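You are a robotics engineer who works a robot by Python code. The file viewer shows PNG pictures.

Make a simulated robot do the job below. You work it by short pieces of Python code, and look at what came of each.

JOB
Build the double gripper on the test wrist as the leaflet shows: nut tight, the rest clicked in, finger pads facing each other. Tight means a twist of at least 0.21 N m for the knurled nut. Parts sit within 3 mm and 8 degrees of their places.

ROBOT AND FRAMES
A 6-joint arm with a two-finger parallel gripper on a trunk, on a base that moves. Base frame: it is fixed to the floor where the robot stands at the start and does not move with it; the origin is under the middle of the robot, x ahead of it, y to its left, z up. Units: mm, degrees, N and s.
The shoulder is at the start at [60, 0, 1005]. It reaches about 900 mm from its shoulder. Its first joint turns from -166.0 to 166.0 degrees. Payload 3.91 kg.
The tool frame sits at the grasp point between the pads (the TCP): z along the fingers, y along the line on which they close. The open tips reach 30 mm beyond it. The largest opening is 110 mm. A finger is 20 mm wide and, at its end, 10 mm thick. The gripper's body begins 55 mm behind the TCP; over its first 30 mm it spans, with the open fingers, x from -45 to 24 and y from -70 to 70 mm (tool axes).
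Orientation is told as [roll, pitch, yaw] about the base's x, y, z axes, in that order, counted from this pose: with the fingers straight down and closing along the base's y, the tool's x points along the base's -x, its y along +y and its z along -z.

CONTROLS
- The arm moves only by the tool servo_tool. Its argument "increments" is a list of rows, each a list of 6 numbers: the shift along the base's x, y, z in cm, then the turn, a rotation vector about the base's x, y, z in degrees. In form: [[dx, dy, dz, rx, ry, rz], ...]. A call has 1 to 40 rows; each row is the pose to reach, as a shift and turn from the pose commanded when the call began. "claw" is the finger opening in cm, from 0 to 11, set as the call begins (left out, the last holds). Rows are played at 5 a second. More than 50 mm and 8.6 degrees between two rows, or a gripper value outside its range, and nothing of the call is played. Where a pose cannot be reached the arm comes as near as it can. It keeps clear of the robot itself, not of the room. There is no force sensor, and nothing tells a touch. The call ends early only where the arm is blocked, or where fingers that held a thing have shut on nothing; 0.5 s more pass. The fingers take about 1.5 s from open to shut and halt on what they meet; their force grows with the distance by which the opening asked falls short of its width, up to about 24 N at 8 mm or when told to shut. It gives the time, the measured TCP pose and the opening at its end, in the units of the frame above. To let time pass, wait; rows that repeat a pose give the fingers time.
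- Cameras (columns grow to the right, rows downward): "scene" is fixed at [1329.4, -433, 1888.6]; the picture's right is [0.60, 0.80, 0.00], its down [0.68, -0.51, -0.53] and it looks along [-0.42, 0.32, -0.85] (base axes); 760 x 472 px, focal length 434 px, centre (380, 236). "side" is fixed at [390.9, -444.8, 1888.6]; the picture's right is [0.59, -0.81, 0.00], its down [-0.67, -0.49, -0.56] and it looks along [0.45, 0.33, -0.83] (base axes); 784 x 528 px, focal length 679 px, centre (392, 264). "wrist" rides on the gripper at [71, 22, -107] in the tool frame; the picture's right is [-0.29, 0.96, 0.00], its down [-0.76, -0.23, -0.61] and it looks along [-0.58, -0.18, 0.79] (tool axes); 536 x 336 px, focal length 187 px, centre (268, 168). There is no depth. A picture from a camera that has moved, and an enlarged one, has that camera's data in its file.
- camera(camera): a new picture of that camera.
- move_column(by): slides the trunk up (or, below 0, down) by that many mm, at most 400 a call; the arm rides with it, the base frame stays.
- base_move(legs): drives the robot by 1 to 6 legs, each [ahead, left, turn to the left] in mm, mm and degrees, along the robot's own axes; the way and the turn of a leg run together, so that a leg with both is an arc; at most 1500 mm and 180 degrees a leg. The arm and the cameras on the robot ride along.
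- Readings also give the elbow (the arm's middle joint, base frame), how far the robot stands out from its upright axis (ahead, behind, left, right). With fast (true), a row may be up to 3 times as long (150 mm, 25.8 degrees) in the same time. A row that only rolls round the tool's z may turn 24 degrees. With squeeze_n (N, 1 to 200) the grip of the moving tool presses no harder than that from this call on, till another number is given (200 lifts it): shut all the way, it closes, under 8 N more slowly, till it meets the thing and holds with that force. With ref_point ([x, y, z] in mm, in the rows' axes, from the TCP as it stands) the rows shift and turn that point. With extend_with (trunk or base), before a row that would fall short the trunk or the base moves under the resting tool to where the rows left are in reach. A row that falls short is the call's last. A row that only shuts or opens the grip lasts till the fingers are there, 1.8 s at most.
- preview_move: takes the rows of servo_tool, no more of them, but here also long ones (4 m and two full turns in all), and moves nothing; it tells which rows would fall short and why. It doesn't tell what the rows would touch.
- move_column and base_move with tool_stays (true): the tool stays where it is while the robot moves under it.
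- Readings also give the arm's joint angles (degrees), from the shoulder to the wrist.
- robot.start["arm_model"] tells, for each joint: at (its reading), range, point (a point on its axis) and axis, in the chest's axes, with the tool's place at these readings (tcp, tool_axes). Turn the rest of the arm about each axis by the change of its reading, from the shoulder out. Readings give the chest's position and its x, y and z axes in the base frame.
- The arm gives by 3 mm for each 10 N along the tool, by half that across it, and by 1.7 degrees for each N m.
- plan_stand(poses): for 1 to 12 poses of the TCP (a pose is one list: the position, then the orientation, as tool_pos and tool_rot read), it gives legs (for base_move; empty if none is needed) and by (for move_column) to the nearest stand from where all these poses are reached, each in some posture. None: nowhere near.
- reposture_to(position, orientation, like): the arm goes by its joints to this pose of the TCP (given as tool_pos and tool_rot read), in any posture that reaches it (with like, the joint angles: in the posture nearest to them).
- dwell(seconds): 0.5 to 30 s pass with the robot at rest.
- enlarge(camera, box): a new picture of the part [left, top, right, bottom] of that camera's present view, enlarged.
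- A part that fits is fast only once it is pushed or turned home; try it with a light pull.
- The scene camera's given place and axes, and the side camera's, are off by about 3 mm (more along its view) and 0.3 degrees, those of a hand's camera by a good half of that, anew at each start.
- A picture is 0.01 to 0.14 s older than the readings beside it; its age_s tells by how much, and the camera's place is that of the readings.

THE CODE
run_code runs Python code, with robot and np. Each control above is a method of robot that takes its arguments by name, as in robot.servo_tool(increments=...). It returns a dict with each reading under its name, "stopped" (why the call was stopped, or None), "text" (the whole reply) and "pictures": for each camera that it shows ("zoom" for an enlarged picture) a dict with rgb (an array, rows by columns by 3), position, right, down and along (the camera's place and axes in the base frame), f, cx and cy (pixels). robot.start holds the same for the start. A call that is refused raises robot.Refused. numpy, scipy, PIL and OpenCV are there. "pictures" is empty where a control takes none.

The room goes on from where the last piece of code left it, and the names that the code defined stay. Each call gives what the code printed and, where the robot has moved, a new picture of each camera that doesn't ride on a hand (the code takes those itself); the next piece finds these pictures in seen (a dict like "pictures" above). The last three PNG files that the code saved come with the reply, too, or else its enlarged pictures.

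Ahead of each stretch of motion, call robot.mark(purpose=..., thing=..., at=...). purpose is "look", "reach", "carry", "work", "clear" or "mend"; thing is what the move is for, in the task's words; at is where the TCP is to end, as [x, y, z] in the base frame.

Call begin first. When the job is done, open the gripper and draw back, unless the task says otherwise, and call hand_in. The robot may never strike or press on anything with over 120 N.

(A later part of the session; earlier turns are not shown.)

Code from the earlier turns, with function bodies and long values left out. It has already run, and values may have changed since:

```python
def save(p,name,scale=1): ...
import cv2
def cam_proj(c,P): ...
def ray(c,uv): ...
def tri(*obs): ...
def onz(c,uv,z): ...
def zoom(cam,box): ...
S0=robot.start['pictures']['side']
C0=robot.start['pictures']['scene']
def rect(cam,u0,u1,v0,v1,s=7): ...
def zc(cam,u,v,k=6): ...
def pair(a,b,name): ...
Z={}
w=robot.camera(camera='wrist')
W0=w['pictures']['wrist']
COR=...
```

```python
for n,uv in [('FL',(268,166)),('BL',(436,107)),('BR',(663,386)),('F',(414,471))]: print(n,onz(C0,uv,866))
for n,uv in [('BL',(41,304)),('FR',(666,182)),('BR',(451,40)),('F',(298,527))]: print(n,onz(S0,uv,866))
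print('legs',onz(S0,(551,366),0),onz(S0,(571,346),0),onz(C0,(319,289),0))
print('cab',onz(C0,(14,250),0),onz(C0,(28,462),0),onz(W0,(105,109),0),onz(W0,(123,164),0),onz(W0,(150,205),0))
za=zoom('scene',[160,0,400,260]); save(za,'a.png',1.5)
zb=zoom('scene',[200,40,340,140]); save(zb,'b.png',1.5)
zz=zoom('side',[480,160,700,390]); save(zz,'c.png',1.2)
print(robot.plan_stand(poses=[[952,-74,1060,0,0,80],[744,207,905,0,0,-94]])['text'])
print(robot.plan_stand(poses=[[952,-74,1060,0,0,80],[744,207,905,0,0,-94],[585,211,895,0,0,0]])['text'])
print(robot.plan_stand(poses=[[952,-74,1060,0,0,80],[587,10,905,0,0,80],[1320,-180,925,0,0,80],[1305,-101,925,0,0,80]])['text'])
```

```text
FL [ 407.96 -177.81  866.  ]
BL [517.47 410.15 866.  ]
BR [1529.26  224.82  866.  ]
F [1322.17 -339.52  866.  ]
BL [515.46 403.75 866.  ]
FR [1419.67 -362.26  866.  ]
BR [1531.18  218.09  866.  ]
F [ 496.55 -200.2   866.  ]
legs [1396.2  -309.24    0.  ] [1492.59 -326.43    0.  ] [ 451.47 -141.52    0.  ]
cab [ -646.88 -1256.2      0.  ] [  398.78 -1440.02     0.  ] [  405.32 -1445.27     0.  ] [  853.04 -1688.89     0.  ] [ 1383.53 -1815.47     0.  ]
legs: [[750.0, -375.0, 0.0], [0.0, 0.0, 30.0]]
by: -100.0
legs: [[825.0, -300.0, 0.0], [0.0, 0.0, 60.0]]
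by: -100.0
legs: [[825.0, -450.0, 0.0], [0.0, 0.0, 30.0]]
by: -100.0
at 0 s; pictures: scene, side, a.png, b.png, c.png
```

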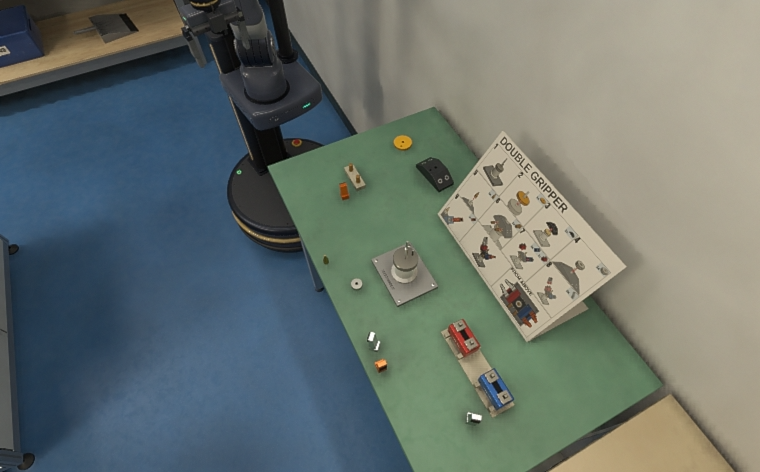

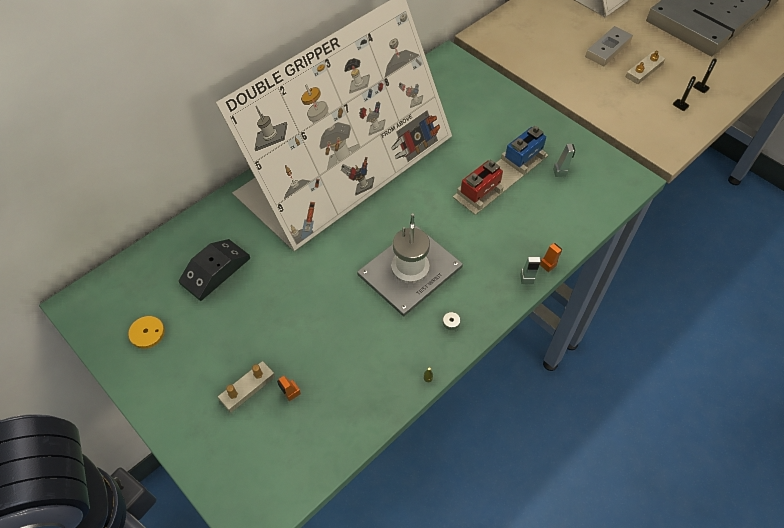

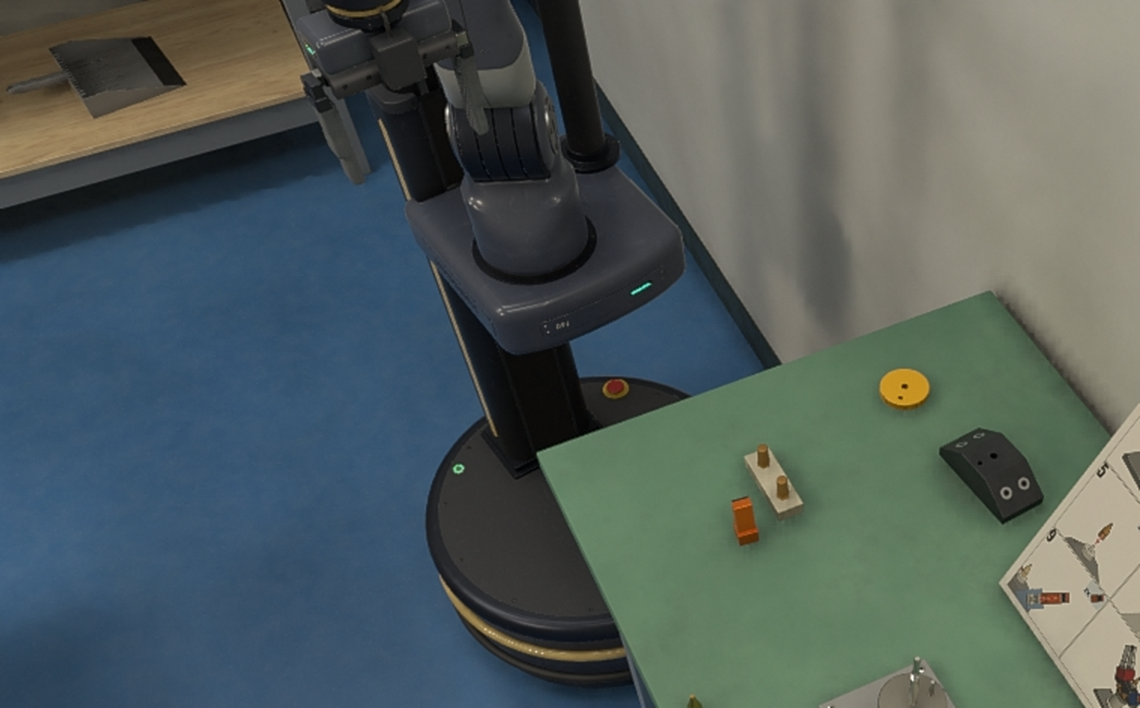

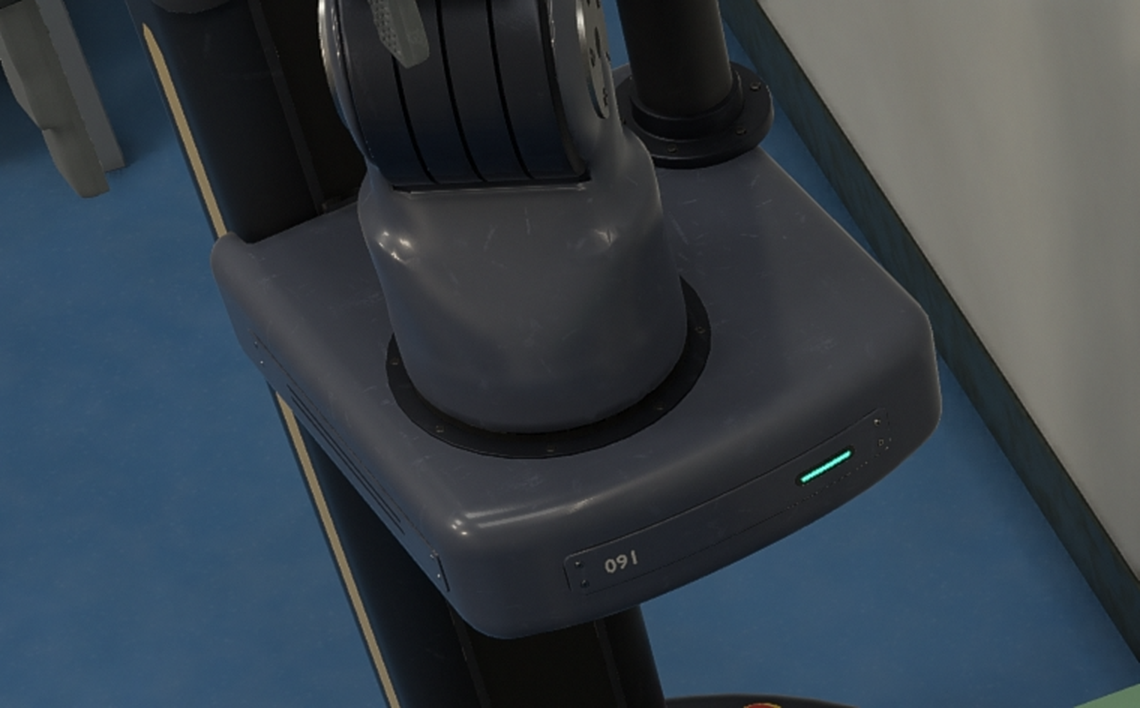

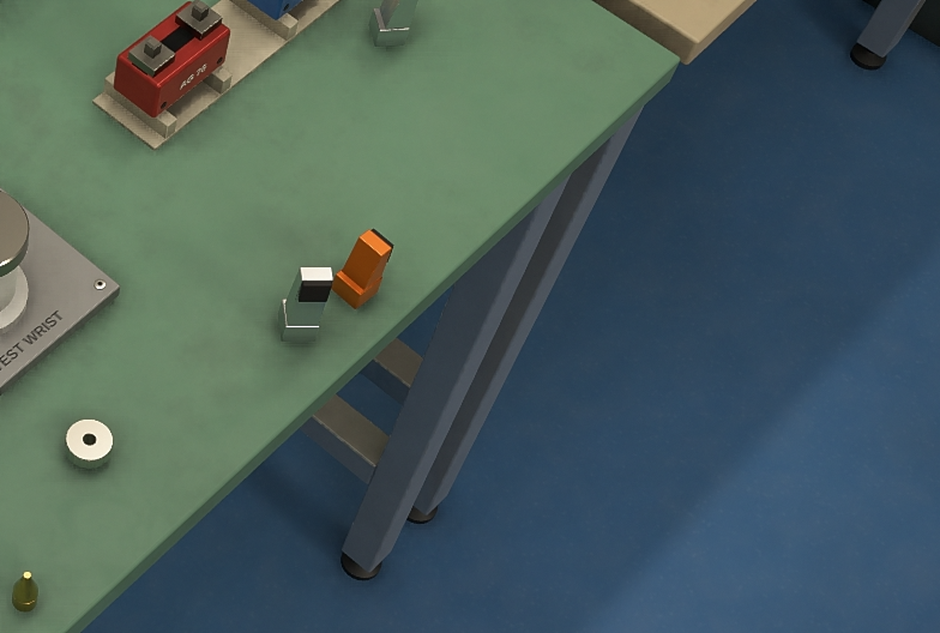

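```python
from scipy.spatial.transform import Rotation as Ro, Slerp
from scipy.optimize import least_squares
for uv in [(460,525),(925,310),(720,445),(215,245),(765,150),(548,350),(690,105)]: print(uv,onz(zb,np.array(uv)/1.5,835))
AM=robot.start['arm_model']
R0=np.array([[-1,0,0],[0,1,0],[0,0,-1.]])
def rot(ax,deg):
    ax=np.array(ax,float); return Ro.from_rotvec(ax/np.linalg.norm(ax)*np.radians(deg)).as_matrix()
def Rz(d): return rot([0,0,1],d)
def rpy2R(r): return Ro.from_euler('xyz',r,degrees=True).as_matrix()@R0
def R2rpy(R): return Ro.from_matrix(R@R0.T).as_euler('xyz',degrees=True)
BY=-10.2; O=np.array([952,-74.2,0]); RB=Rz(BY); U,V,UP=RB.T
def B(u,v,z): return O+RB@np.array([u,v,z],float)
def toB(p): return (np.array(p)-O)@RB
def ik(p,R,stand,prev=None):
    # stand: x,y,heading,shoulder z ; analytic
    x,y,h,sz=stand; H=Rz(h)
    pl=H.T@(np.array(p)-[x,y,sz])-[60,0,0]; Rl=H.T@R
    w=pl-205*Rl[:,2]
    az=np.degrees(np.arctan2(w[1],w[0])); r=np.hypot(w[0],w[1]); d=np.linalg.norm(w)
    a,b=365.3,337.3
    cb=(d*d-a*a-b*b)/(2*a*b)
    if abs(cb)>1: return np.full(6,np.nan)
    bend=np.degrees(np.arccos(cb)); al=np.degrees(np.arccos((a*a+d*d-b*b)/(2*a*d)))
    up=np.degrees(np.arctan2(r,w[2]))-al
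    j2=up+4.71;j4=bend-9.8
    F=Rz(az)@rot([0,1,0],j2+j4)   # z along forearm
    M=F.T@Rl
    import warnings
    with warnings.catch_warnings():
        warnings.simplefilter('ignore'); e=Ro.from_matrix(M).as_euler('ZYZ',degrees=True)
    wr=lambda a:(a+180)%360-180
    s=[np.array([-az,j2,j4,e[0],e[1],e[2]]),np.array([-az,j2,j4,wr(e[0]+180),-e[1],wr(e[2]+180)])]
    if prev is None: return s[0]
    return min(s,key=lambda q:np.abs(q-prev).sum())
print(ik(robot.start['tool_pos'],rpy2R([0,0,0]),(0,0,0,1005)))
def Rd(yaw): return Rz(yaw)@R0
def show(us,vs,sz,beta=35):
    b=B(us,vs-60,0); st=(b[0],b[1],BY+90,sz); print('stand',np.array(st))
    Rl=rot(V,-35)@Rd(BY+90);Rr=rot(V,35)@Rd(BY+90)
    Ri=rot(U,beta)@Rd(BY+90)
    Rp=rot(V,90-beta)@Rd(BY)
    Rp2=Rz(30)@Rp
    L=[('disc',[585,211.5,898],Rd(120)),('adap',[744.6,207,904],Rd(176)),('adapUp',[744.6,207,1000],Rd(176)),('stud',B(0,0,1085),Rd(BY)),('studlow',B(0,0,985),Rd(BY+90)),('nut',[905,-193,898],Rd(170)),('noz',[798.6,-218,898],Rd(80)),
    ('silp',B(-374,20,897)-20*Rp[:,2],Rp),('silp2',B(-324,20,897)-20*Rp[:,2],Rp),('silp30',B(-374,20,897)-20*Rp2[:,2],Rp2),('siliL',B(-20,-45,975)-20*Ri[:,2],Ri),('siliR',B(20,-45,975)-20*Ri[:,2],Ri),('siliRb',B(20,-80,975)-20*Ri[:,2],Ri),
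    ('red',B(224,35,925),Rd(BY)),('blue',B(353,35,925),Rd(BY+180)),('redP',B(-41,0,987)-35*Rl[:,2],Rl),('blueP',B(41,0,987)-35*Rr[:,2],Rr),
    ('gP',B(-41,-24,987)-120*Rl[:,2],Rl),('oP',B(41,-24,987)-120*Rr[:,2],Rr),('g1',[1060,-252,910],Rd(38)),('g2',[1320,-180,910],Rd(-48)),('o1',[648,-57,905],Rd(161)),('o2',[1110,-268,905],Rd(167))]
    for n,p,R in L: print('  ',n,ik(p,R,st).round())
show(-60,-390,1005);show(-60,-390,930)
save(zoom('wrist',[130,80,440,230]),'a.png',2)
```

```text
(460, 525) [143.94 -92.77 835.  ]
(925, 310) [145.81 175.53 835.  ]
(720, 445) [170.58  38.54 835.  ]
(215, 245) [-121.01  -96.27  835.  ]
(765, 150) [-15.86 176.44 835.  ]
(548, 350) [ 56.58   4.1  835.  ]
(690, 105) [-73.67 163.57 835.  ]
[ 32.04   7.62  63.35  -0.   109.03 -32.04]
stand [ 813.26 -506.46   79.8  1005.  ]
   disc [nan nan nan nan nan nan]
   adap [-17.  68.  27.   0.  85. -79.]
   adapUp [-17.  67.  13.   0. 100. -79.]
   stud [ 9. 15. 83.  0. 82. 81.]
   studlow [ 9. 21. 94.  0. 66. -9.]
   nut [  7.  14. 123.   0.  44. -98.]
   noz [-16.   8. 129.   0.  43.  16.]
   silp [-18.  43.  95.  75.  54.  53.]
   silp2 [-11.  41.  97.  72.  58.  50.]
   silp30 [-17.  53.  73.  54.  79.  53.]
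   siliL [ 10.  -2. 126.  15.  23. -23.]
   siliR [ 20.  -1. 124.  27.  26. -42.]
   siliRb [ 24.  -6. 129.  29.  28. -46.]
   red [34. 41. 73. -0. 65. 56.]
   blue [  44.   54.   51.    0.   75. -134.]
   redP [-17.  23.  92. -34.  79.  28.]
   blueP [ 31.  30.  82.  29.  89. -38.]
   gP [-25.  18.  86. -31.  92.  28.]
   oP [ 38.  27.  73.  27. 102. -38.]
   g1 [ 40.  17. 115.  -0.  48.   2.]
   g2 [51. 50. 61.  0. 69. 76.]
   o1 [-34.  33.  93.  -0.  55. -47.]
   o2 [  48.   22.  110.    0.   49. -135.]
stand [ 813.26 -506.46   79.8   930.  ]
   disc [nan nan nan nan nan nan]
   adap [-17.  67.  17.   0.  96. -79.]
   adapUp [nan nan nan nan nan nan]
   stud [ 9. 14. 71.  0. 95. 81.]
   studlow [ 9. 16. 86.  0. 78. -9.]
   nut [  7.   3. 117.   0.  60. -98.]
   noz [-16.  -3. 122.  -0.  61.  16.]
   silp [-18.  34.  93.  68.  57.  66.]
   silp2 [-11.  32.  95.  66.  62.  62.]
   silp30 [-17.  46.  71.  53.  84.  61.]
   siliL [ 10. -10. 117.   9.  39. -16.]
   siliR [ 20.  -8. 115.  18.  41. -30.]
   siliRb [ 24. -14. 119.  20.  44. -34.]
   red [34. 37. 68. -0. 76. 56.]
   blue [  44.   50.   44.    0.   85. -134.]
   redP [-17.  18.  84. -33.  89.  21.]
   blueP [ 31.  26.  74.  30.  99. -32.]
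   gP [-25.  15.  76. -32. 103.  21.]
   oP [ 38.  25.  63.  29. 112. -32.]
   g1 [ 40.   8. 109.  -0.  63.   2.]
   g2 [51. 46. 55.  0. 79. 76.]
   o1 [-34.  26.  88.  -0.  67. -47.]
   o2 [  48.   13.  104.    0.   63. -135.]
at 0 s; pictures: a.png
```

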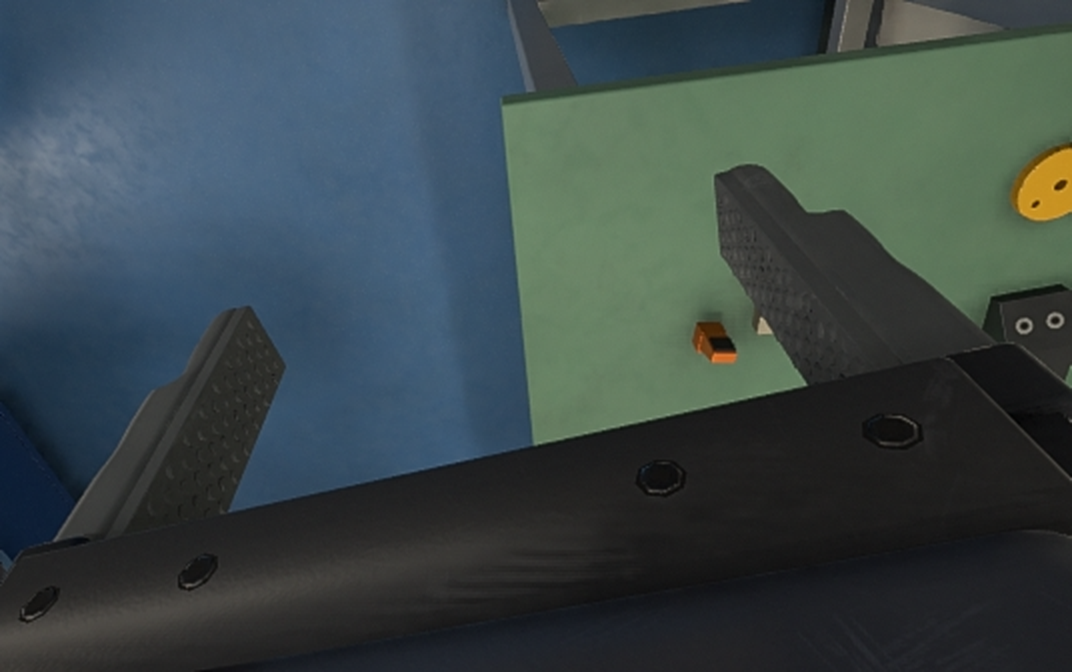

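```python
zw0=zoom('wrist',[130,80,440,230])
def intool(c,p,R):
    d=dict(c); d['position']=R.T@(c['position']-np.array(p))
    for k in('right','down','along'): d[k]=R.T@c[k]
    return d
ct=intool(zw0,robot.start['tool_pos'],rpy2R(robot.start['tool_rot']))
print({k:v for k,v in ct.items() if k!='rgb'})
def onplane(c,uv,n,dd):
    o,d=ray(c,uv); n=np.array(n,float); return o+d*(dd-o@n)/(d@n)
for uv in [(250,307),(285,366),(128,530),(233,510)]: print(onplane(ct,np.array(uv)/2,[0,1,0],-55))
for uv in [(714,175),(720,254),(880,365),(807,385)]: print(onplane(ct,np.array(uv)/2,[0,1,0],55))
for uv in [(765,167),(803,212),(848,212),(890,255),(990,343),(228,312),(183,378),(150,393)]: print('side',onplane(ct,np.array(uv)/2,[1,0,0],10))
print(cam_proj(ct,[[0,0,0],[0,0,30],[0,0,60],[0,0,100],[0,0,-15]])*2)
def circ(c,pts,z):
    P=np.array([onz(c,p,z) for p in pts])[:,:2]
    A=np.c_[2*P,np.ones(len(P))];s=np.linalg.lstsq(A,(P**2).sum(1),rcond=None)[0]
    return s[:2],2*np.sqrt(s[2]+s[0]**2+s[1]**2)
print('disc',circ(Z['disc'][0],[(286,280),(410,174),(496,245),(370,357)],876))
print('nut',circ(Z['nut'][0],[(412,99),(462,56),(513,102),(463,145)],879.3))
def mmpx(c,P): return (np.array(P)-c['position'])@c['along']/c['f']
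print('mm/px', mmpx(Z['wrist'][0],[952,-74,1000]),mmpx(Z['nut'][0],[905,-193,879]),mmpx(Z['disc'][0],[585,211,876]))
print('flange',tri((Z['wrist'][0],(399,176)),(Z['wrist'][1],(1169-784,151))))
zs=zc('side',411,232,12); zt=zc('scene',407,251,12); pair(zs,zt,'a.png'); print(zs['f'],zt['f'])
Z['stud']=(zs,zt)
```

```text
{'position': array([  71.7 ,   21.51, -106.94]), 'right': array([-0.29,  0.96, -0.  ]), 'down': array([-0.76, -0.23, -0.61]), 'along': array([-0.58, -0.17,  0.79]), 'f': 323.8, 'cx': 238.6, 'cy': 190.5, 'age_s': 0.075}
[  9.42 -55.    29.87]
[ -9.12 -55.    29.73]
[  9.94 -55.   -39.47]
[-10.42 -55.   -18.23]
[11.71 55.   25.49]
[-7.24 55.   25.9 ]
[ 13.29  55.   -43.56]
[ -7.27  55.   -22.14]
side [10.   65.43 26.26]
side [10.   64.31  3.79]
side [10.   70.19 -0.3 ]
side [ 10.    69.4  -16.25]
side [ 10.    69.5  -40.42]
side [ 10.   -60.5   29.27]
side [ 10.   -62.45   3.3 ]
side [ 10.   -69.36   0.7 ]
[[476.9  353.43]
 [476.6  281.13]
 [476.37 228.17]
 [476.16 176.27]
 [477.1  400.48]]
disc (array([584.71, 209.64]), np.float64(57.851744510844824))
nut (array([ 904.82, -194.9 ]), np.float64(28.605927030145626))
mm/px 0.3286358687943262 0.28272729012315395 0.2805873558706638
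flange (array([951.93, -74.12, 953.82]), [1.7825156488221898, 1.7825156488222258])
8070.1 5117.0
at 0 s; pictures: a.png
```

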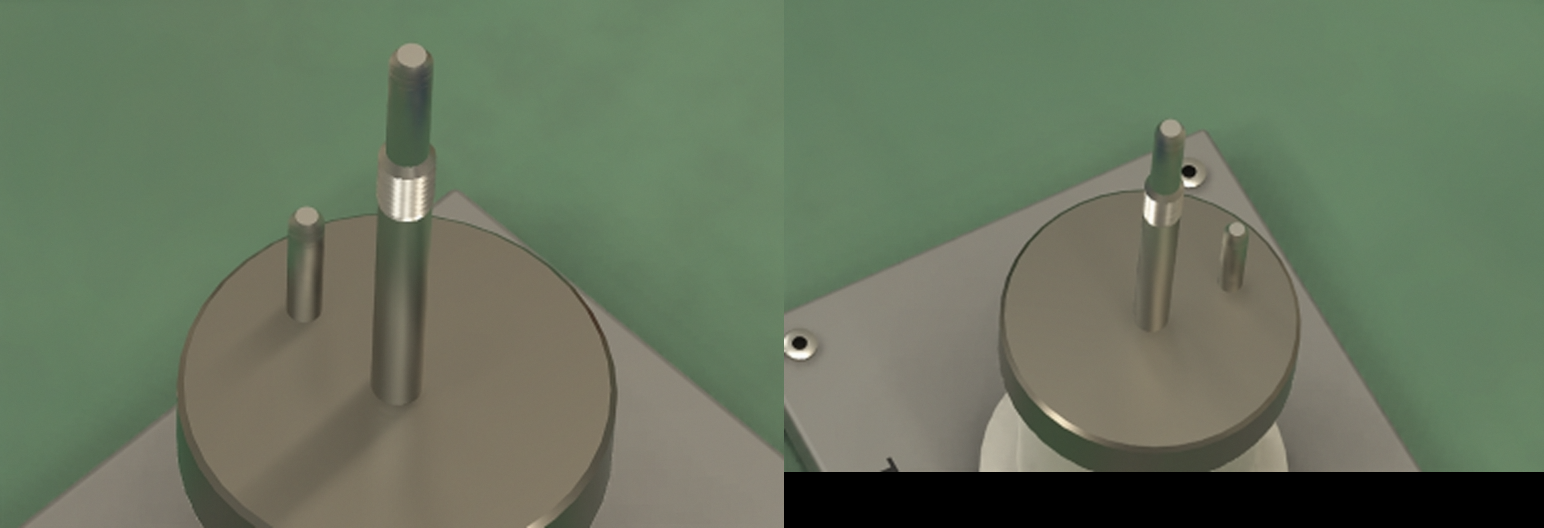

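```python
class St: pass
st=St(); st.p=np.array(robot.start['tool_pos'],float)+[-0.5,0,0]; st.R=rpy2R([0,0,0]); st.last=robot.start; LOG=[]
def rv(R): return np.degrees(Ro.from_matrix(R).as_rotvec())
def plan(wps,v=40,w=7.5,blend=3):
    # wps: (p,R[,mm per row]); piecewise linear in time, smoothed by a moving mean of `blend` rows
    P=[st.p];Rs=[st.R];T=[0]
    for wp in wps:
        p=np.array(wp[0],float);R=Rs[-1] if wp[1] is None else wp[1]; vv=wp[2] if len(wp)>2 else v
        T.append(T[-1]+max(np.linalg.norm(p-P[-1])/vv,np.linalg.norm(rv(R@Rs[-1].T))/w,1e-3));P.append(p);Rs.append(R)
    T=np.array(T);P=np.array(P);sl=Slerp(T,Ro.from_matrix(Rs))
    n=int(np.ceil(T[-1]+blend-1e-6)); out=[]
    for k in range(1,n+1):
        t=k*(T[-1]+blend)/n; ts=np.clip(np.linspace(t-blend,t,21),0,T[-1])
        out.append((np.array([np.interp(ts,T,P[:,i]).mean() for i in range(3)]),sl(ts).mean().as_matrix()))
    out[-1]=(P[-1],Rs[-1]); return out
def rows_of(path): return [[float(x) for x in np.r_[(p-st.p)/10,rv(R@st.R.T)]] for p,R in path]
def rep(r):
    st.last=r; e=np.array(r['tool_pos'])-st.p; er=rv(rpy2R(r['tool_rot'])@st.R.T); LOG.append((r['time_s'],st.p.copy(),st.R.copy(),e,er))
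    print('t',r['time_s'],'pos',r['tool_pos'],'rot',r['tool_rot'],'w',r['gripper_width'],'| err',e,er,'| j',r['joint angles'],'chest z',r['chest position'][2],'STOP '+str(r['stopped']) if r['stopped'] else '')
    return e
def play(path,**kw):
    for i in range(0,len(path),40):
        seg=path[i:i+40]
        r=robot.servo_tool(increments=rows_of(seg),**kw); st.p,st.R=seg[-1][0].copy(),seg[-1][1].copy(); rep(r)
        if r['stopped']: print(r['text']); raise RuntimeError('stopped')
    return r
def go(wps,v=40,w=7.5,blend=3,**kw): return play(plan(wps,v,w,blend),**kw)
def prev(wps,**kw):
    path=plan(wps,**kw); k=int(np.ceil(len(path)/40)); path=path[::-1][::k][::-1]
    print(len(path),robot.preview_move(increments=rows_of(path))['text'])
def grip(claw,**kw): return play([(st.p,st.R)],claw=claw,**kw)
def mark(pu,th,at): robot.mark(purpose=pu,thing=th,at=[float(x) for x in at])
def tag(c,cam):
    c=dict(c); c['cam']=cam; c['tp']=np.array(st.last['tool_pos'],float); c['tR']=rpy2R(st.last['tool_rot']); c['cp']=st.p.copy(); c['cR']=st.R.copy(); c['t']=st.last['time_s']; c['w']=st.last['gripper_width']; return c
def look(cam,P=None,k=6):
    c0={'side':S0,'scene':C0}.get(cam)
    if cam=='wrist' or P is None: c0=robot.camera(camera=cam)['pictures'][cam]
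    if P is None: return tag(c0,cam)
    u,v=cam_proj(c0,P)[0]; return tag(zc(cam,u,v,k),cam)
disc=np.array([585,211.5,876]); Rg=Rd(-43.5)
wp=[([585,211.5,1010],Rg),([585,211.5,940],Rg,25)]
prev(wp)
mark('reach','yellow disc',[585,211.5,898])
r=go(wp,claw=8.0); print(r['text'],r['pictures'].keys())
Z['d1']=(look('wrist',disc,3),look('wrist'))
save(Z['d1'][0],'a.png',2);save(Z['d1'][1],'b.png',2)
Z['d1f']=(look('side',[585,211,905],5),look('scene',[585,211,915],6)); pair(*Z['d1f'],'c.png')
```

```text
19 every row is in reach
t 5.0 pos [585.5, 210.0, 941.9] rot [-0.2, -0.1, -43.7] w 80.0 | err [ 0.5 -1.5  1.9] [-0.21  0.07 -0.2 ] | j [-21.9, 48.1, 0.0, 58.2, 0.0, 73.8, 65.6] chest z 1004.3 
time_s: 5.0
tool_pos: [585.5, 210.0, 941.9]
tool_rot: [-0.2, -0.1, -43.7]
gripper_width: 80.0
joint angles: [-21.9, 48.1, 0.0, 58.2, 0.0, 73.8, 65.6]
elbow: [296.0, 89.8, 1269.5]
joints allow a turn about the tool's z of: [100.0, -230.0]
trunk travel left (down, up): [-445.0, 145.0]
robot x, y, heading: [-1.2, 1.3, -0.1]
stands out: [641.0, 296.0, 302.0, 296.0]
chest position: [1.2, 0.9, 1004.3]
chest axes: [[1.0, 0.0, -0.001], [0.0, 1.0, -0.001], [0.001, 0.001, 1.0]] dict_keys([])
at 5 s; pictures: scene, side, a.png, b.png, c.png
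```

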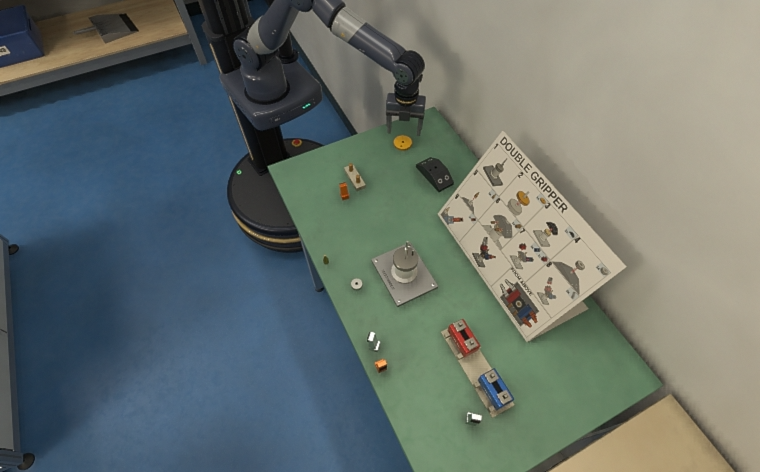

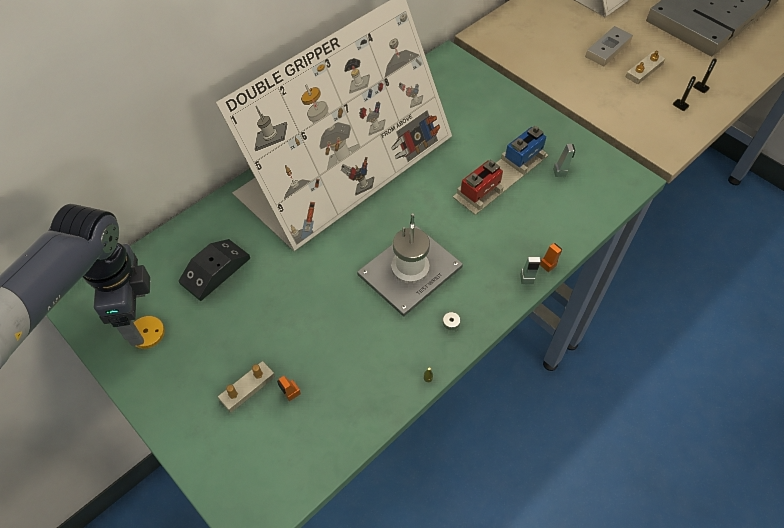

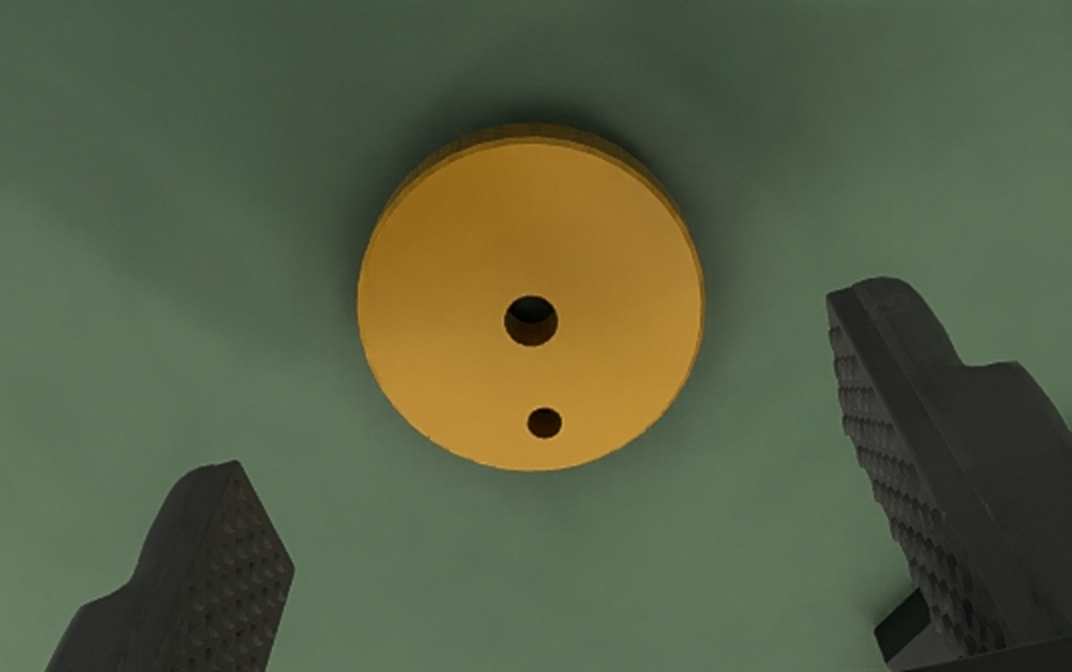

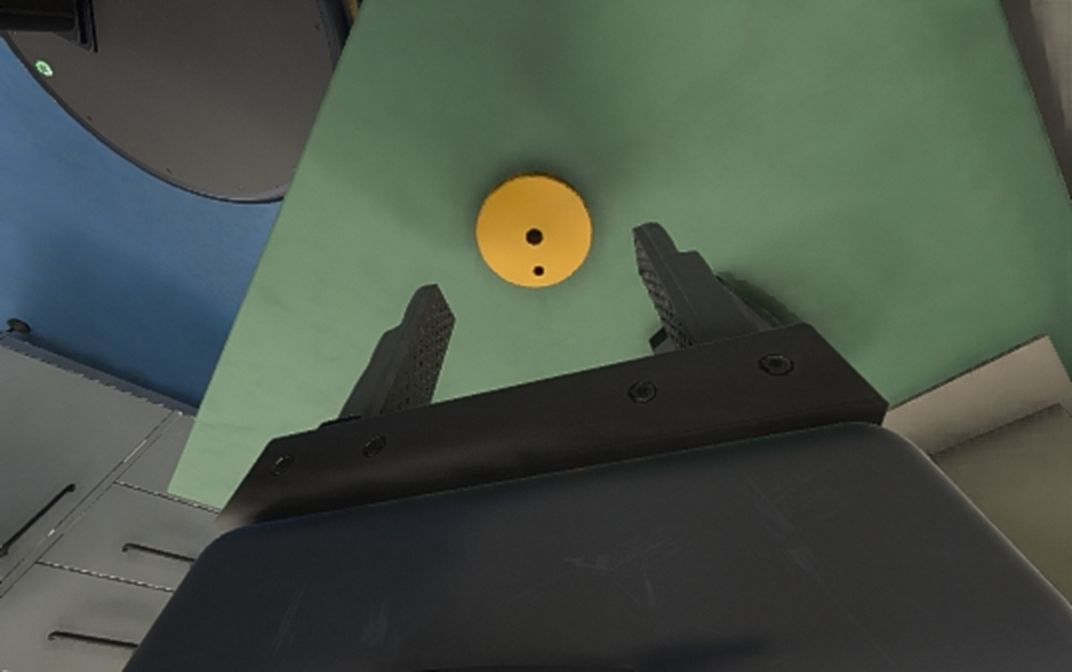

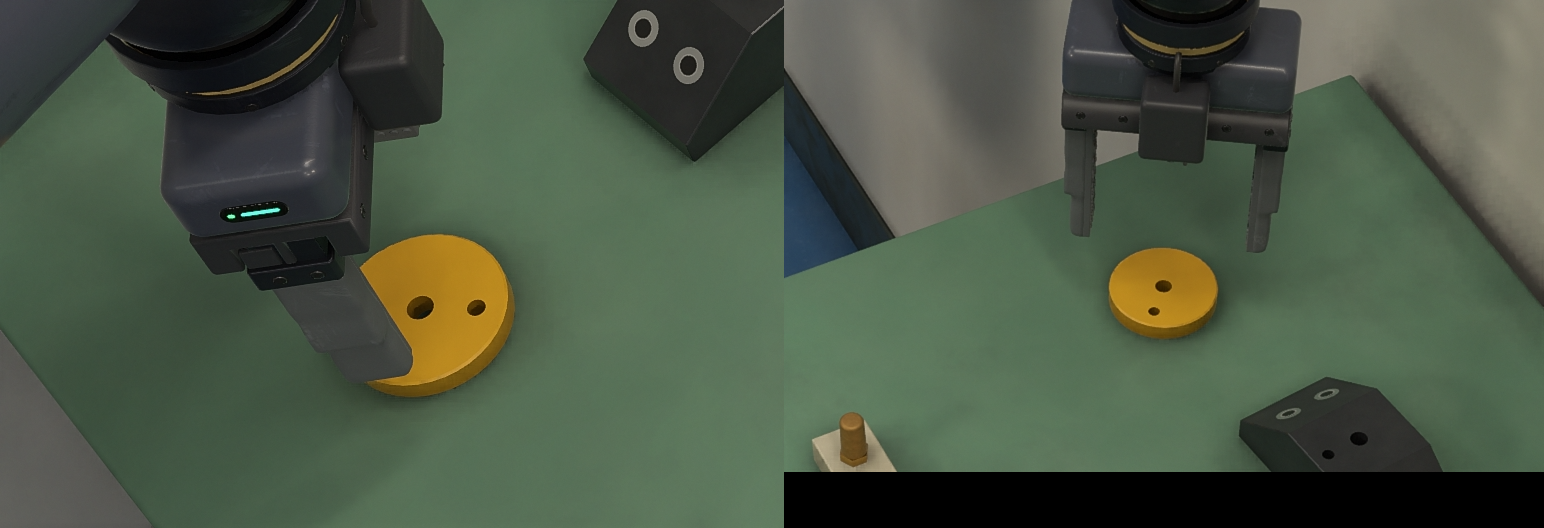

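```python
for c in Z['d1']:
    d=intool(c,c['tp'],c['tR']); print(d['position'],(d['right']*1000).round(1),(d['along']*1000).round(1),c['f'],c['cx'],c['cy'])
print(ct['position'],(ct['right']*1000).round(1),(ct['along']*1000).round(1))
c=Z['d1'][0]
print(onz(c,(531/2,320.7/2),876),onz(c,(544.7/2,423/2),876))
print(tri((c,(531/2,320.7/2)),(Z['disc'][1],(1163.3-784,229))),tri((c,(531/2,320.7/2)),(Z['disc'][0],(390,262.5))))
d=intool(c,c['tp'],c['tR'])
for uv in [(238,461),(295,569)]: print(onplane(d,np.array(uv)/2,[0,1,0],-40))
for uv in [(825,296),(843,428)]: print(onplane(d,np.array(uv)/2,[0,1,0],40))
def overlay(c,lines,scale=2,col=(255,0,255),crop=None,pts=None):
    im=cv2.resize(c['rgb'],None,fx=scale,fy=scale,interpolation=cv2.INTER_CUBIC)
    for L in lines:
        q=cam_proj(c,L)*scale-0.5
        cv2.polylines(im,[np.round(q*16).astype(np.int32)],False,col,1,cv2.LINE_AA,4)
    if pts is not None:
        for q in cam_proj(c,pts)*scale-0.5: cv2.drawMarker(im,(int(round(q[0])),int(round(q[1]))),(0,255,255),cv2.MARKER_CROSS,9,1)
    if crop is not None:
        l,t,r_,b=[int(x*scale) for x in crop]; im=im[max(t,0):b,max(l,0):r_]
    return im
def box(x0,x1,y0,y1,z0,z1):
    L=[np.array([[x0,y0,z],[x1,y0,z],[x1,y1,z],[x0,y1,z],[x0,y0,z]],float) for z in(z0,z1)]
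    return L+[np.array([[x,y,z0],[x,y,z1]],float) for x in(x0,x1) for y in(y0,y1)]
def xf(L,p,R): return [l@R.T+p for l in L]
def fingers(w): return box(-10,10,w/2,w/2+10,0,30)+box(-10,10,-w/2,-w/2-10,0,30)
def hcat(ims):
    H=max(len(i) for i in ims); return np.hstack([np.pad(i,((0,H-len(i)),(0,0),(0,0))) for i in ims])
F=xf(fingers(80),c['tp'],c['tR'])
save(hcat([overlay(Z['d1f'][0],F,3,crop=[250,200,480,420]),overlay(Z['d1f'][1],F,4,crop=[260,130,520,290])]),'a.png')
save(overlay(c,F,2.5),'b.png')
```

```text
[  71.8    22.41 -105.6 ] [-291.5  956.6    0.1] [-580.8 -177.   794.6] 561.8 268.0 309.0
[  71.8    22.41 -105.6 ] [-291.5  956.6    0.1] [-580.8 -177.   794.6] 187.3 268.0 168.0
[  71.7    21.51 -106.94] [-290.4  956.9   -2.8] [-582.2 -174.3  794.1]
[583.23 213.05 876.  ] [594.13 198.32 876.  ]
(array([583.63, 213.08, 875.34]), [0.3746528777973974, 0.3746528777971556]) (array([584.59, 211.99, 873.27]), [0.7971365005550525, 0.7971365005551599])
[  9.55 -40.    32.19]
[ -9.58 -40.    32.13]
[14.9  40.   20.23]
[-3.95 40.   22.17]
at 5 s; pictures: a.png, b.png
```

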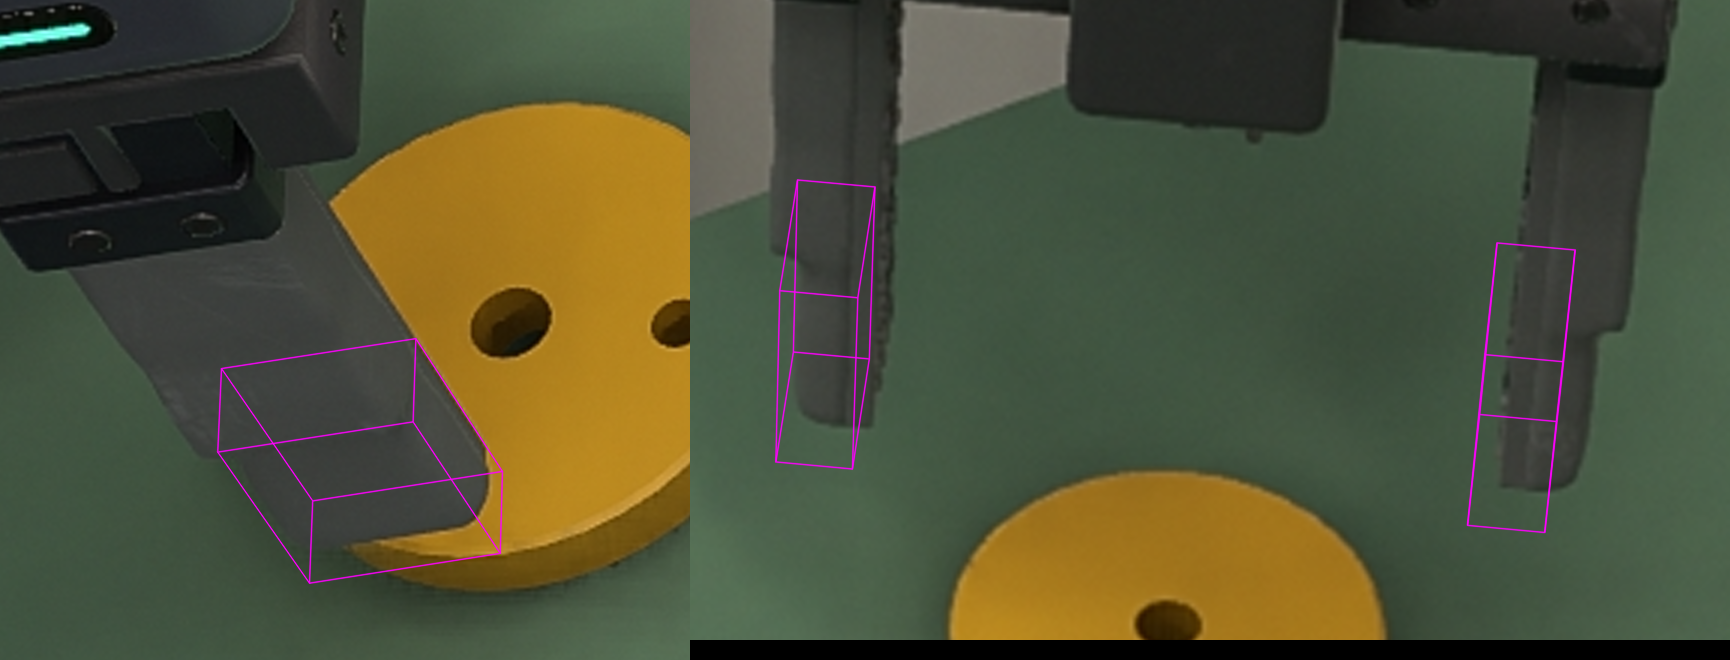

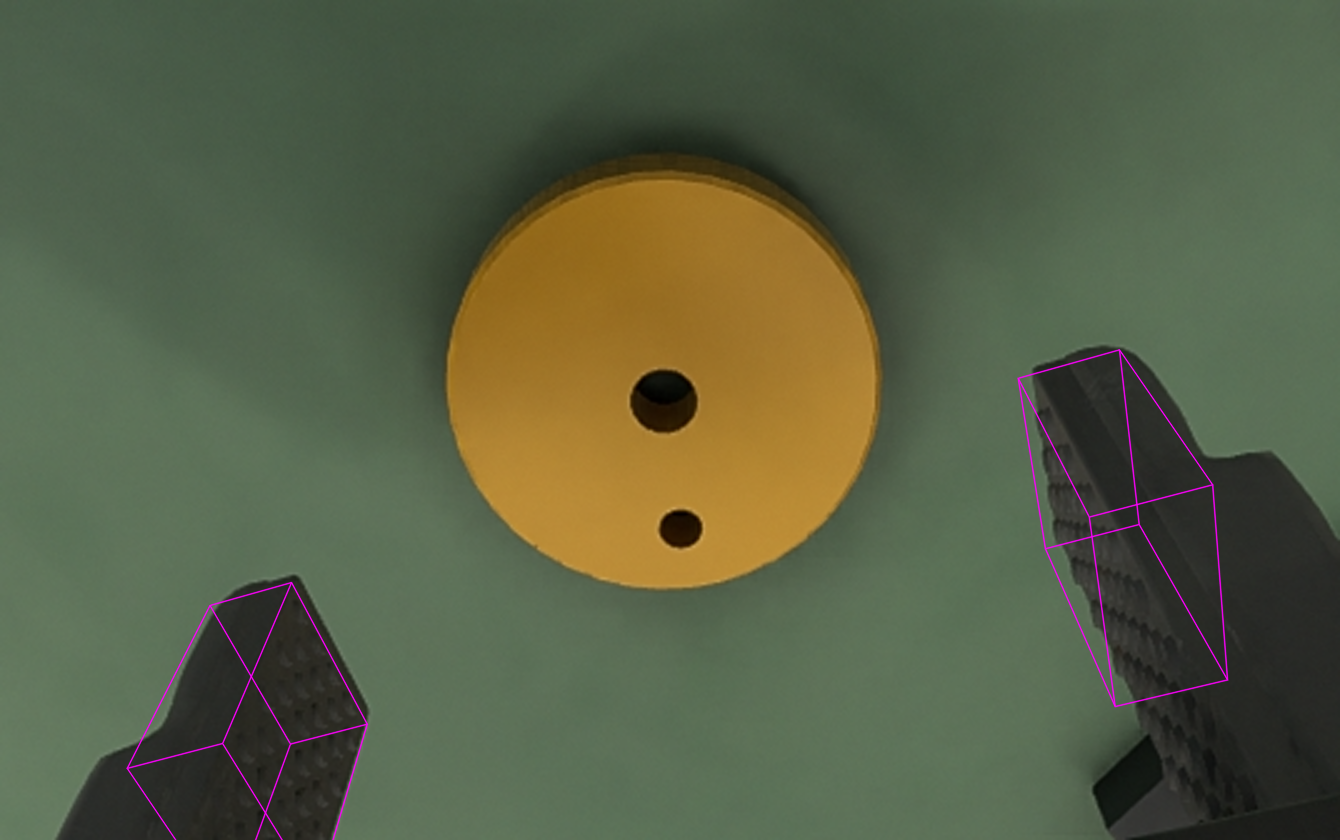

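```python
def CR(c): 
    M=np.c_[c['right'],c['down'],c['along']]; u_,s_,v_=np.linalg.svd(M); return u_@v_
for c,p,R in [(W0,np.array(robot.start['tool_pos'])+[-0.5,0,0],rpy2R([0,0,0])),(Z['d1'][0],st.p,st.R)]:
    d=intool(c,p,R); print(d['position'],(d['right']*1000).round(1),(d['along']*1000).round(1))
MP=np.array([71.3,21.8,-106.9]); MR=R0.T@CR(W0)
def camname(c):
    if np.allclose(c['position'],S0['position'],atol=.2): return 'side'
    if np.allclose(c['position'],C0['position'],atol=.2): return 'scene'
    return 'wrist'
def toolof(c):
    R=CR(c)@MR.T; return c['position']-R@MP,R
CAL={k:np.zeros(6) for k in('side','scene','wrist','tool')}
def dR(v): return Ro.from_rotvec(np.radians(v)).as_matrix()
def ttool(c,cal=None,nz=None):
    cal=cal or CAL; p,R=toolof(c); t=cal['tool']
    p,R=p+R@t[:3],R@dR(t[3:])
    if nz is not None: p,R=p+nz[:3],dR(nz[3:])@R
    return p,R
def cc(c,cal=None,nz=None):
    cal=cal or CAL; n=camname(c); k=cal[n]; d=dict(c)
    if n=='wrist':
        p,R=ttool(c,cal,nz); pos=p+R@(MP+k[:3]); M=R@dR(k[3:])@MR
    else: pos=c['position']+k[:3]; M=dR(k[3:])@CR(c)
    d['position']=pos; d['right'],d['down'],d['along']=M.T; return d
OBS=[]  # (picture, name or tool point, uv, sigma)
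for k,n,a,b in COR:
    if n in('o1a',): continue
    s=0.6 if n in('studtop','pintop','scrFL','scrFR','aC','aP','h1','h2','h3','h4','dC','dP','nut','noz') else 1.3
    OBS+= [(Z[k][0],n,a,s),(Z[k][1],n,(b[0]-784,b[1]),s)]
OBS+=[(Z['stud'][0],'studtop',(411.5,55),1),(Z['stud'][1],'studtop',(1170.7-784,128.3),1),(Z['stud'][0],'pintop',(306.7,216.3),1),(Z['stud'][1],'pintop',(1237-784,229.3),1)]
c=Z['d1'][0]
OBS+=[(c,'dC',(531/2,320.7/2),.5),(c,'dP',(544.7/2,423/2),.5),(c,'e2',(887/2,661/2),2),(c,'b2',(873/2,631/2),1.5)]
w=Z['d1'][1]
OBS+=[(w,'TFL',(167/2,491/2),1),(za,'TFL',(537/1.5,453/1.5),1),(zw0,'TFL',(503/2,103/2),1),(zw0,'dC',(1061/2,185.5/2),.6),(zw0,'dP',(1035.5/2,204/2),.6),(W0,'h1',(870.5/2,300.5/2),.5),(W0,'h2',(852.5/2,303.5/2),.5)]
def tip(wc,sx,sy): return ('tip',wc,sx,sy)
zw0['w']=110.2
OBS+=[(c,tip(c,1,-1),(238/2,461/2),1),(c,tip(c,-1,-1),(295/2,569/2),1),(c,tip(c,1,1),(825/2,296/2),1),(c,tip(c,-1,1),(843/2,428/2),1.5),
 (zw0,tip(zw0,1,-1),(125,153.5),1),(zw0,tip(zw0,-1,-1),(142.5,183),1),(zw0,tip(zw0,1,1),(357,87.5),1),(zw0,tip(zw0,-1,1),(360,127),1),
 (Z['d1f'][1],tip(c,-1,-1),(305.75,237),1),(Z['d1f'][1],tip(c,-1,1),(463.25,251.75),1),(Z['d1f'][0],tip(c,-1,-1),(412.3,350.7),2)]
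LEV=[['dC','dP'],['h1','h2','h3','h4'],['aC','aP','t1','t2','t3','t4'],['r1','r2','bl1','bl2'],['b2','b3','o1g','TFL'],['g1a','g1b','g1c','g1d','g2a','g2b','g2c','g2d'],['o1b','o1c','o1d','o2a','o2b','o2c','o2d'],['s1','s2'],['scrFL','scrFR']]
PT={};NZ={}
def key(c): return tuple(np.round(c['position'],1))
def BA(sp=0.3,sr=0.05,verbose=True):
    names=sorted({o[1] for o in OBS if isinstance(o[1],str)}); ni={n:i for i,n in enumerate(names)}
    for n in names:
        if n not in PT: PT[n]=tri(*[(cc(o[0]),o[2]) for o in OBS if isinstance(o[1],str) and o[1]==n])[0]
    cams={}
    for o in OBS:
        cams[key(o[0])]=o[0]
        if not isinstance(o[1],str): cams[key(o[1][1])]=o[1][1]
    ck=list(cams); ci={k:i for i,k in enumerate(ck)}; cn=[camname(cams[k]) for k in ck]
    wi=[i for i in range(len(ck)) if cn[i]=='wrist']
    tp=np.array([toolof(cams[ck[i]])[0] for i in wi]);tR=np.array([toolof(cams[ck[i]])[1] for i in wi])
    fx={i:(cams[ck[i]]['position'],CR(cams[ck[i]])) for i in range(len(ck)) if cn[i]!='wrist'}
    oc=np.array([ci[key(o[0])] for o in OBS]); uv=np.array([[(o[2][0]-o[0]['cx'])/o[0]['f'],(o[2][1]-o[0]['cy'])/o[0]['f']] for o in OBS]); ww=np.array([o[0]['f']/o[3] for o in OBS])
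    ip=np.array([ni[o[1]] if isinstance(o[1],str) else 0 for o in OBS]); it=[i for i,o in enumerate(OBS) if not isinstance(o[1],str)]
    tw=np.array([wi.index(ci[key(OBS[i][1][1])]) for i in it]); ts=np.array([[OBS[i][1][2],OBS[i][1][3],OBS[i][1][1]['w']] for i in it])
    nw=len(wi)
    def f(x):
        cal=x[:24].reshape(4,6); g=x[24:26]; nz=x[26:26+6*nw].reshape(nw,6); P=x[26+6*nw:].reshape(-1,3)
        p=tp+tR@cal[3,:3]+nz[:,:3]; R=dR(nz[:,3:])@tR@dR(cal[3,3:])
        pos=np.zeros((len(ck),3));M=np.zeros((len(ck),3,3))
        pos[wi]=p+R@(MP+cal[2,:3]);M[wi]=R@dR(cal[2,3:])@MR
        for i,(a,b) in fx.items():
            k=cal[0 if cn[i]=='side' else 1]; pos[i]=a+k[:3];M[i]=dR(k[3:])@b
        X=P[ip].copy(); tl=np.c_[ts[:,0]*(9.5+g[0]),ts[:,1]*(ts[:,2]/2+g[1]),np.full(len(ts),30.)]
        X[it]=p[tw]+np.einsum('nij,nj->ni',R[tw],tl)
        q=np.einsum('nji,nj->ni',M[oc],X-pos[oc]); e=(q[:,:2]/q[:,2:]-uv)*ww[:,None]
        lev=[(lambda z:(z-z.mean())/0.15)(P[[ni[n] for n in L if n in ni],2]) for L in LEV]
        return np.r_[e.ravel(),cal[0]/[3,3,3,.25,.25,.25],cal[1]/[3,3,3,.25,.25,.25],cal[2]/[1.8,1.8,1.8,.18,.18,.18],cal[3]/[.4,.4,.4,.07,.07,.07],g/.5,(nz/[sp,sp,sp,sr,sr,sr]).ravel(),np.concatenate(lev)]
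    x0=np.r_[np.concatenate([CAL[k] for k in('side','scene','wrist','tool')]),0,0,np.zeros(6*nw),np.concatenate([PT[n] for n in names])]
    s=least_squares(f,x0,loss='soft_l1',f_scale=2,max_nfev=25); x=s.x
    for i,k in enumerate(('side','scene','wrist','tool')): CAL[k]=x[6*i:6*i+6]
    for j,i in enumerate(wi): NZ[ck[i]]=x[26+6*j:32+6*j]
    for n in names: PT[n]=x[26+6*nw:].reshape(-1,3)[ni[n]]
    e=np.linalg.norm(s.fun[:2*len(OBS)].reshape(-1,2),axis=1)
    if verbose:
        print(CAL,x[24:26],'rms',np.sqrt((e**2).mean())); print('nz',x[26:26+6*nw].reshape(nw,6))
        print('worst',[(camname(OBS[i][0]),OBS[i][1] if isinstance(OBS[i][1],str) else OBS[i][1][2:],round(float(e[i]),1)) for i in np.argsort(-e)[:6]])
BA()
for n in('dC','dP','b2','b3','o1g','TFL','studtop','pintop','aC'): print(n,PT[n])
print(ttool(c),st.p)
```

```text
[  71.2   21.7 -106.9] [-290.4  956.9   -1.1] [-582.2 -175.7  793.8]
[  70.5    22.29 -107.3 ] [-294.8  955.5    2.9] [-581.6 -181.8  793. ]
{'side': array([-0.2 ,  1.82, -1.03, -0.23, -0.02,  0.17]), 'scene': array([-0.75, -2.39, -0.27, -0.09, -0.16,  0.04]), 'wrist': array([ 0.6 , -0.02, -0.43,  0.16,  0.02,  0.01]), 'tool': array([ 0.01,  0.02, -0.02,  0.03,  0.  , -0.01])} [0.09 0.72] rms 0.5209727062949003
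nz [[ 0.01  0.02  0.03 -0.01  0.   -0.  ]
 [-0.   -0.01 -0.01 -0.01  0.    0.01]]
worst [('scene', (-1, 1), 1.5), ('scene', 'g1c', 1.3), ('scene', 'pintop', 1.2), ('scene', 'e3', 1.0), ('scene', 'g2b', 1.0), ('scene', 'g1b', 1.0)]
dC [583.79 210.49 869.44]
dP [595.09 195.18 869.45]
b2 [682.5  182.53 860.25]
b3 [801.39 175.11 860.27]
o1g [654.54 -70.9  860.28]
TFL [ 406.96 -181.75  860.24]
studtop [ 952.1   -75.26 1026.11]
pintop [955.35 -56.59 971.47]
aC [743.78 206.51 898.  ]
(array([585.31, 210.82, 940.53]), array([[-0.72,  0.69, -0.  ],
       [ 0.69,  0.72, -0.  ],
       [-0.  , -0.  , -1.  ]])) [585.  211.5 940. ]
at 5 s; pictures: none, as the robot has not moved
```

```python
go([([583.6,211.0,892.3],None,15)],blend=2)
def now():
    c=look('wrist'); p,R=ttool(c); print('tool by cam',p,R2rpy(R),'err',p-st.p,rv(R@st.R.T)); return c,p,R
def look(cam,P=None,k=6):
    c0={'side':S0,'scene':C0}.get(cam)
    if cam=='wrist' or P is None: c0=robot.camera(camera=cam)['pictures'][cam]
    if P is None: return tag(c0,cam)
    u,v=cam_proj(cc(c0),P)[0]; return tag(zc(cam,u,v,k),cam)
def ring(c,r,n=(0,0,1),N=48):
    n=np.array(n,float);a=np.cross(n,[0.3,0.8,0.1]);a/=np.linalg.norm(a);b=np.cross(n,a);t=np.linspace(0,2*np.pi,N+1)
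    return np.array(c,float)+r*(np.outer(np.cos(t),a)+np.outer(np.sin(t),b))
w,p,R=now()
Z['d2']=[look('wrist',PT['dC'],3),look('side',PT['dC']),look('scene',PT['dC'])]
L=xf(fingers(80),p,R)+[ring(PT['dC'],4.5),ring(PT['dP'],3.1),ring(PT['dC']-[0,0,9.3],29)]
save(overlay(cc(Z['d2'][0]),L,2.5),'a.png')
save(hcat([overlay(cc(Z['d2'][1]),L,2,crop=[200,100,560,460]),overlay(cc(Z['d2'][2]),L,4,crop=[260,150,500,320])]),'b.png')
```

```text
t 6.4 pos [583.8, 210.3, 893.9] rot [-0.2, -0.1, -43.7] w 80.0 | err [ 0.2 -0.7  1.6] [-0.21  0.07 -0.2 ] | j [-21.9, 51.2, 0.0, 61.4, 0.0, 67.5, 65.6] chest z 1004.3 
tool by cam [583.68 210.46 894.65] [ -0.31  -0.01 -43.75] err [ 0.08 -0.54  2.35] [-0.23  0.2  -0.25]
at 6 s; pictures: scene, side, a.png, b.png
```

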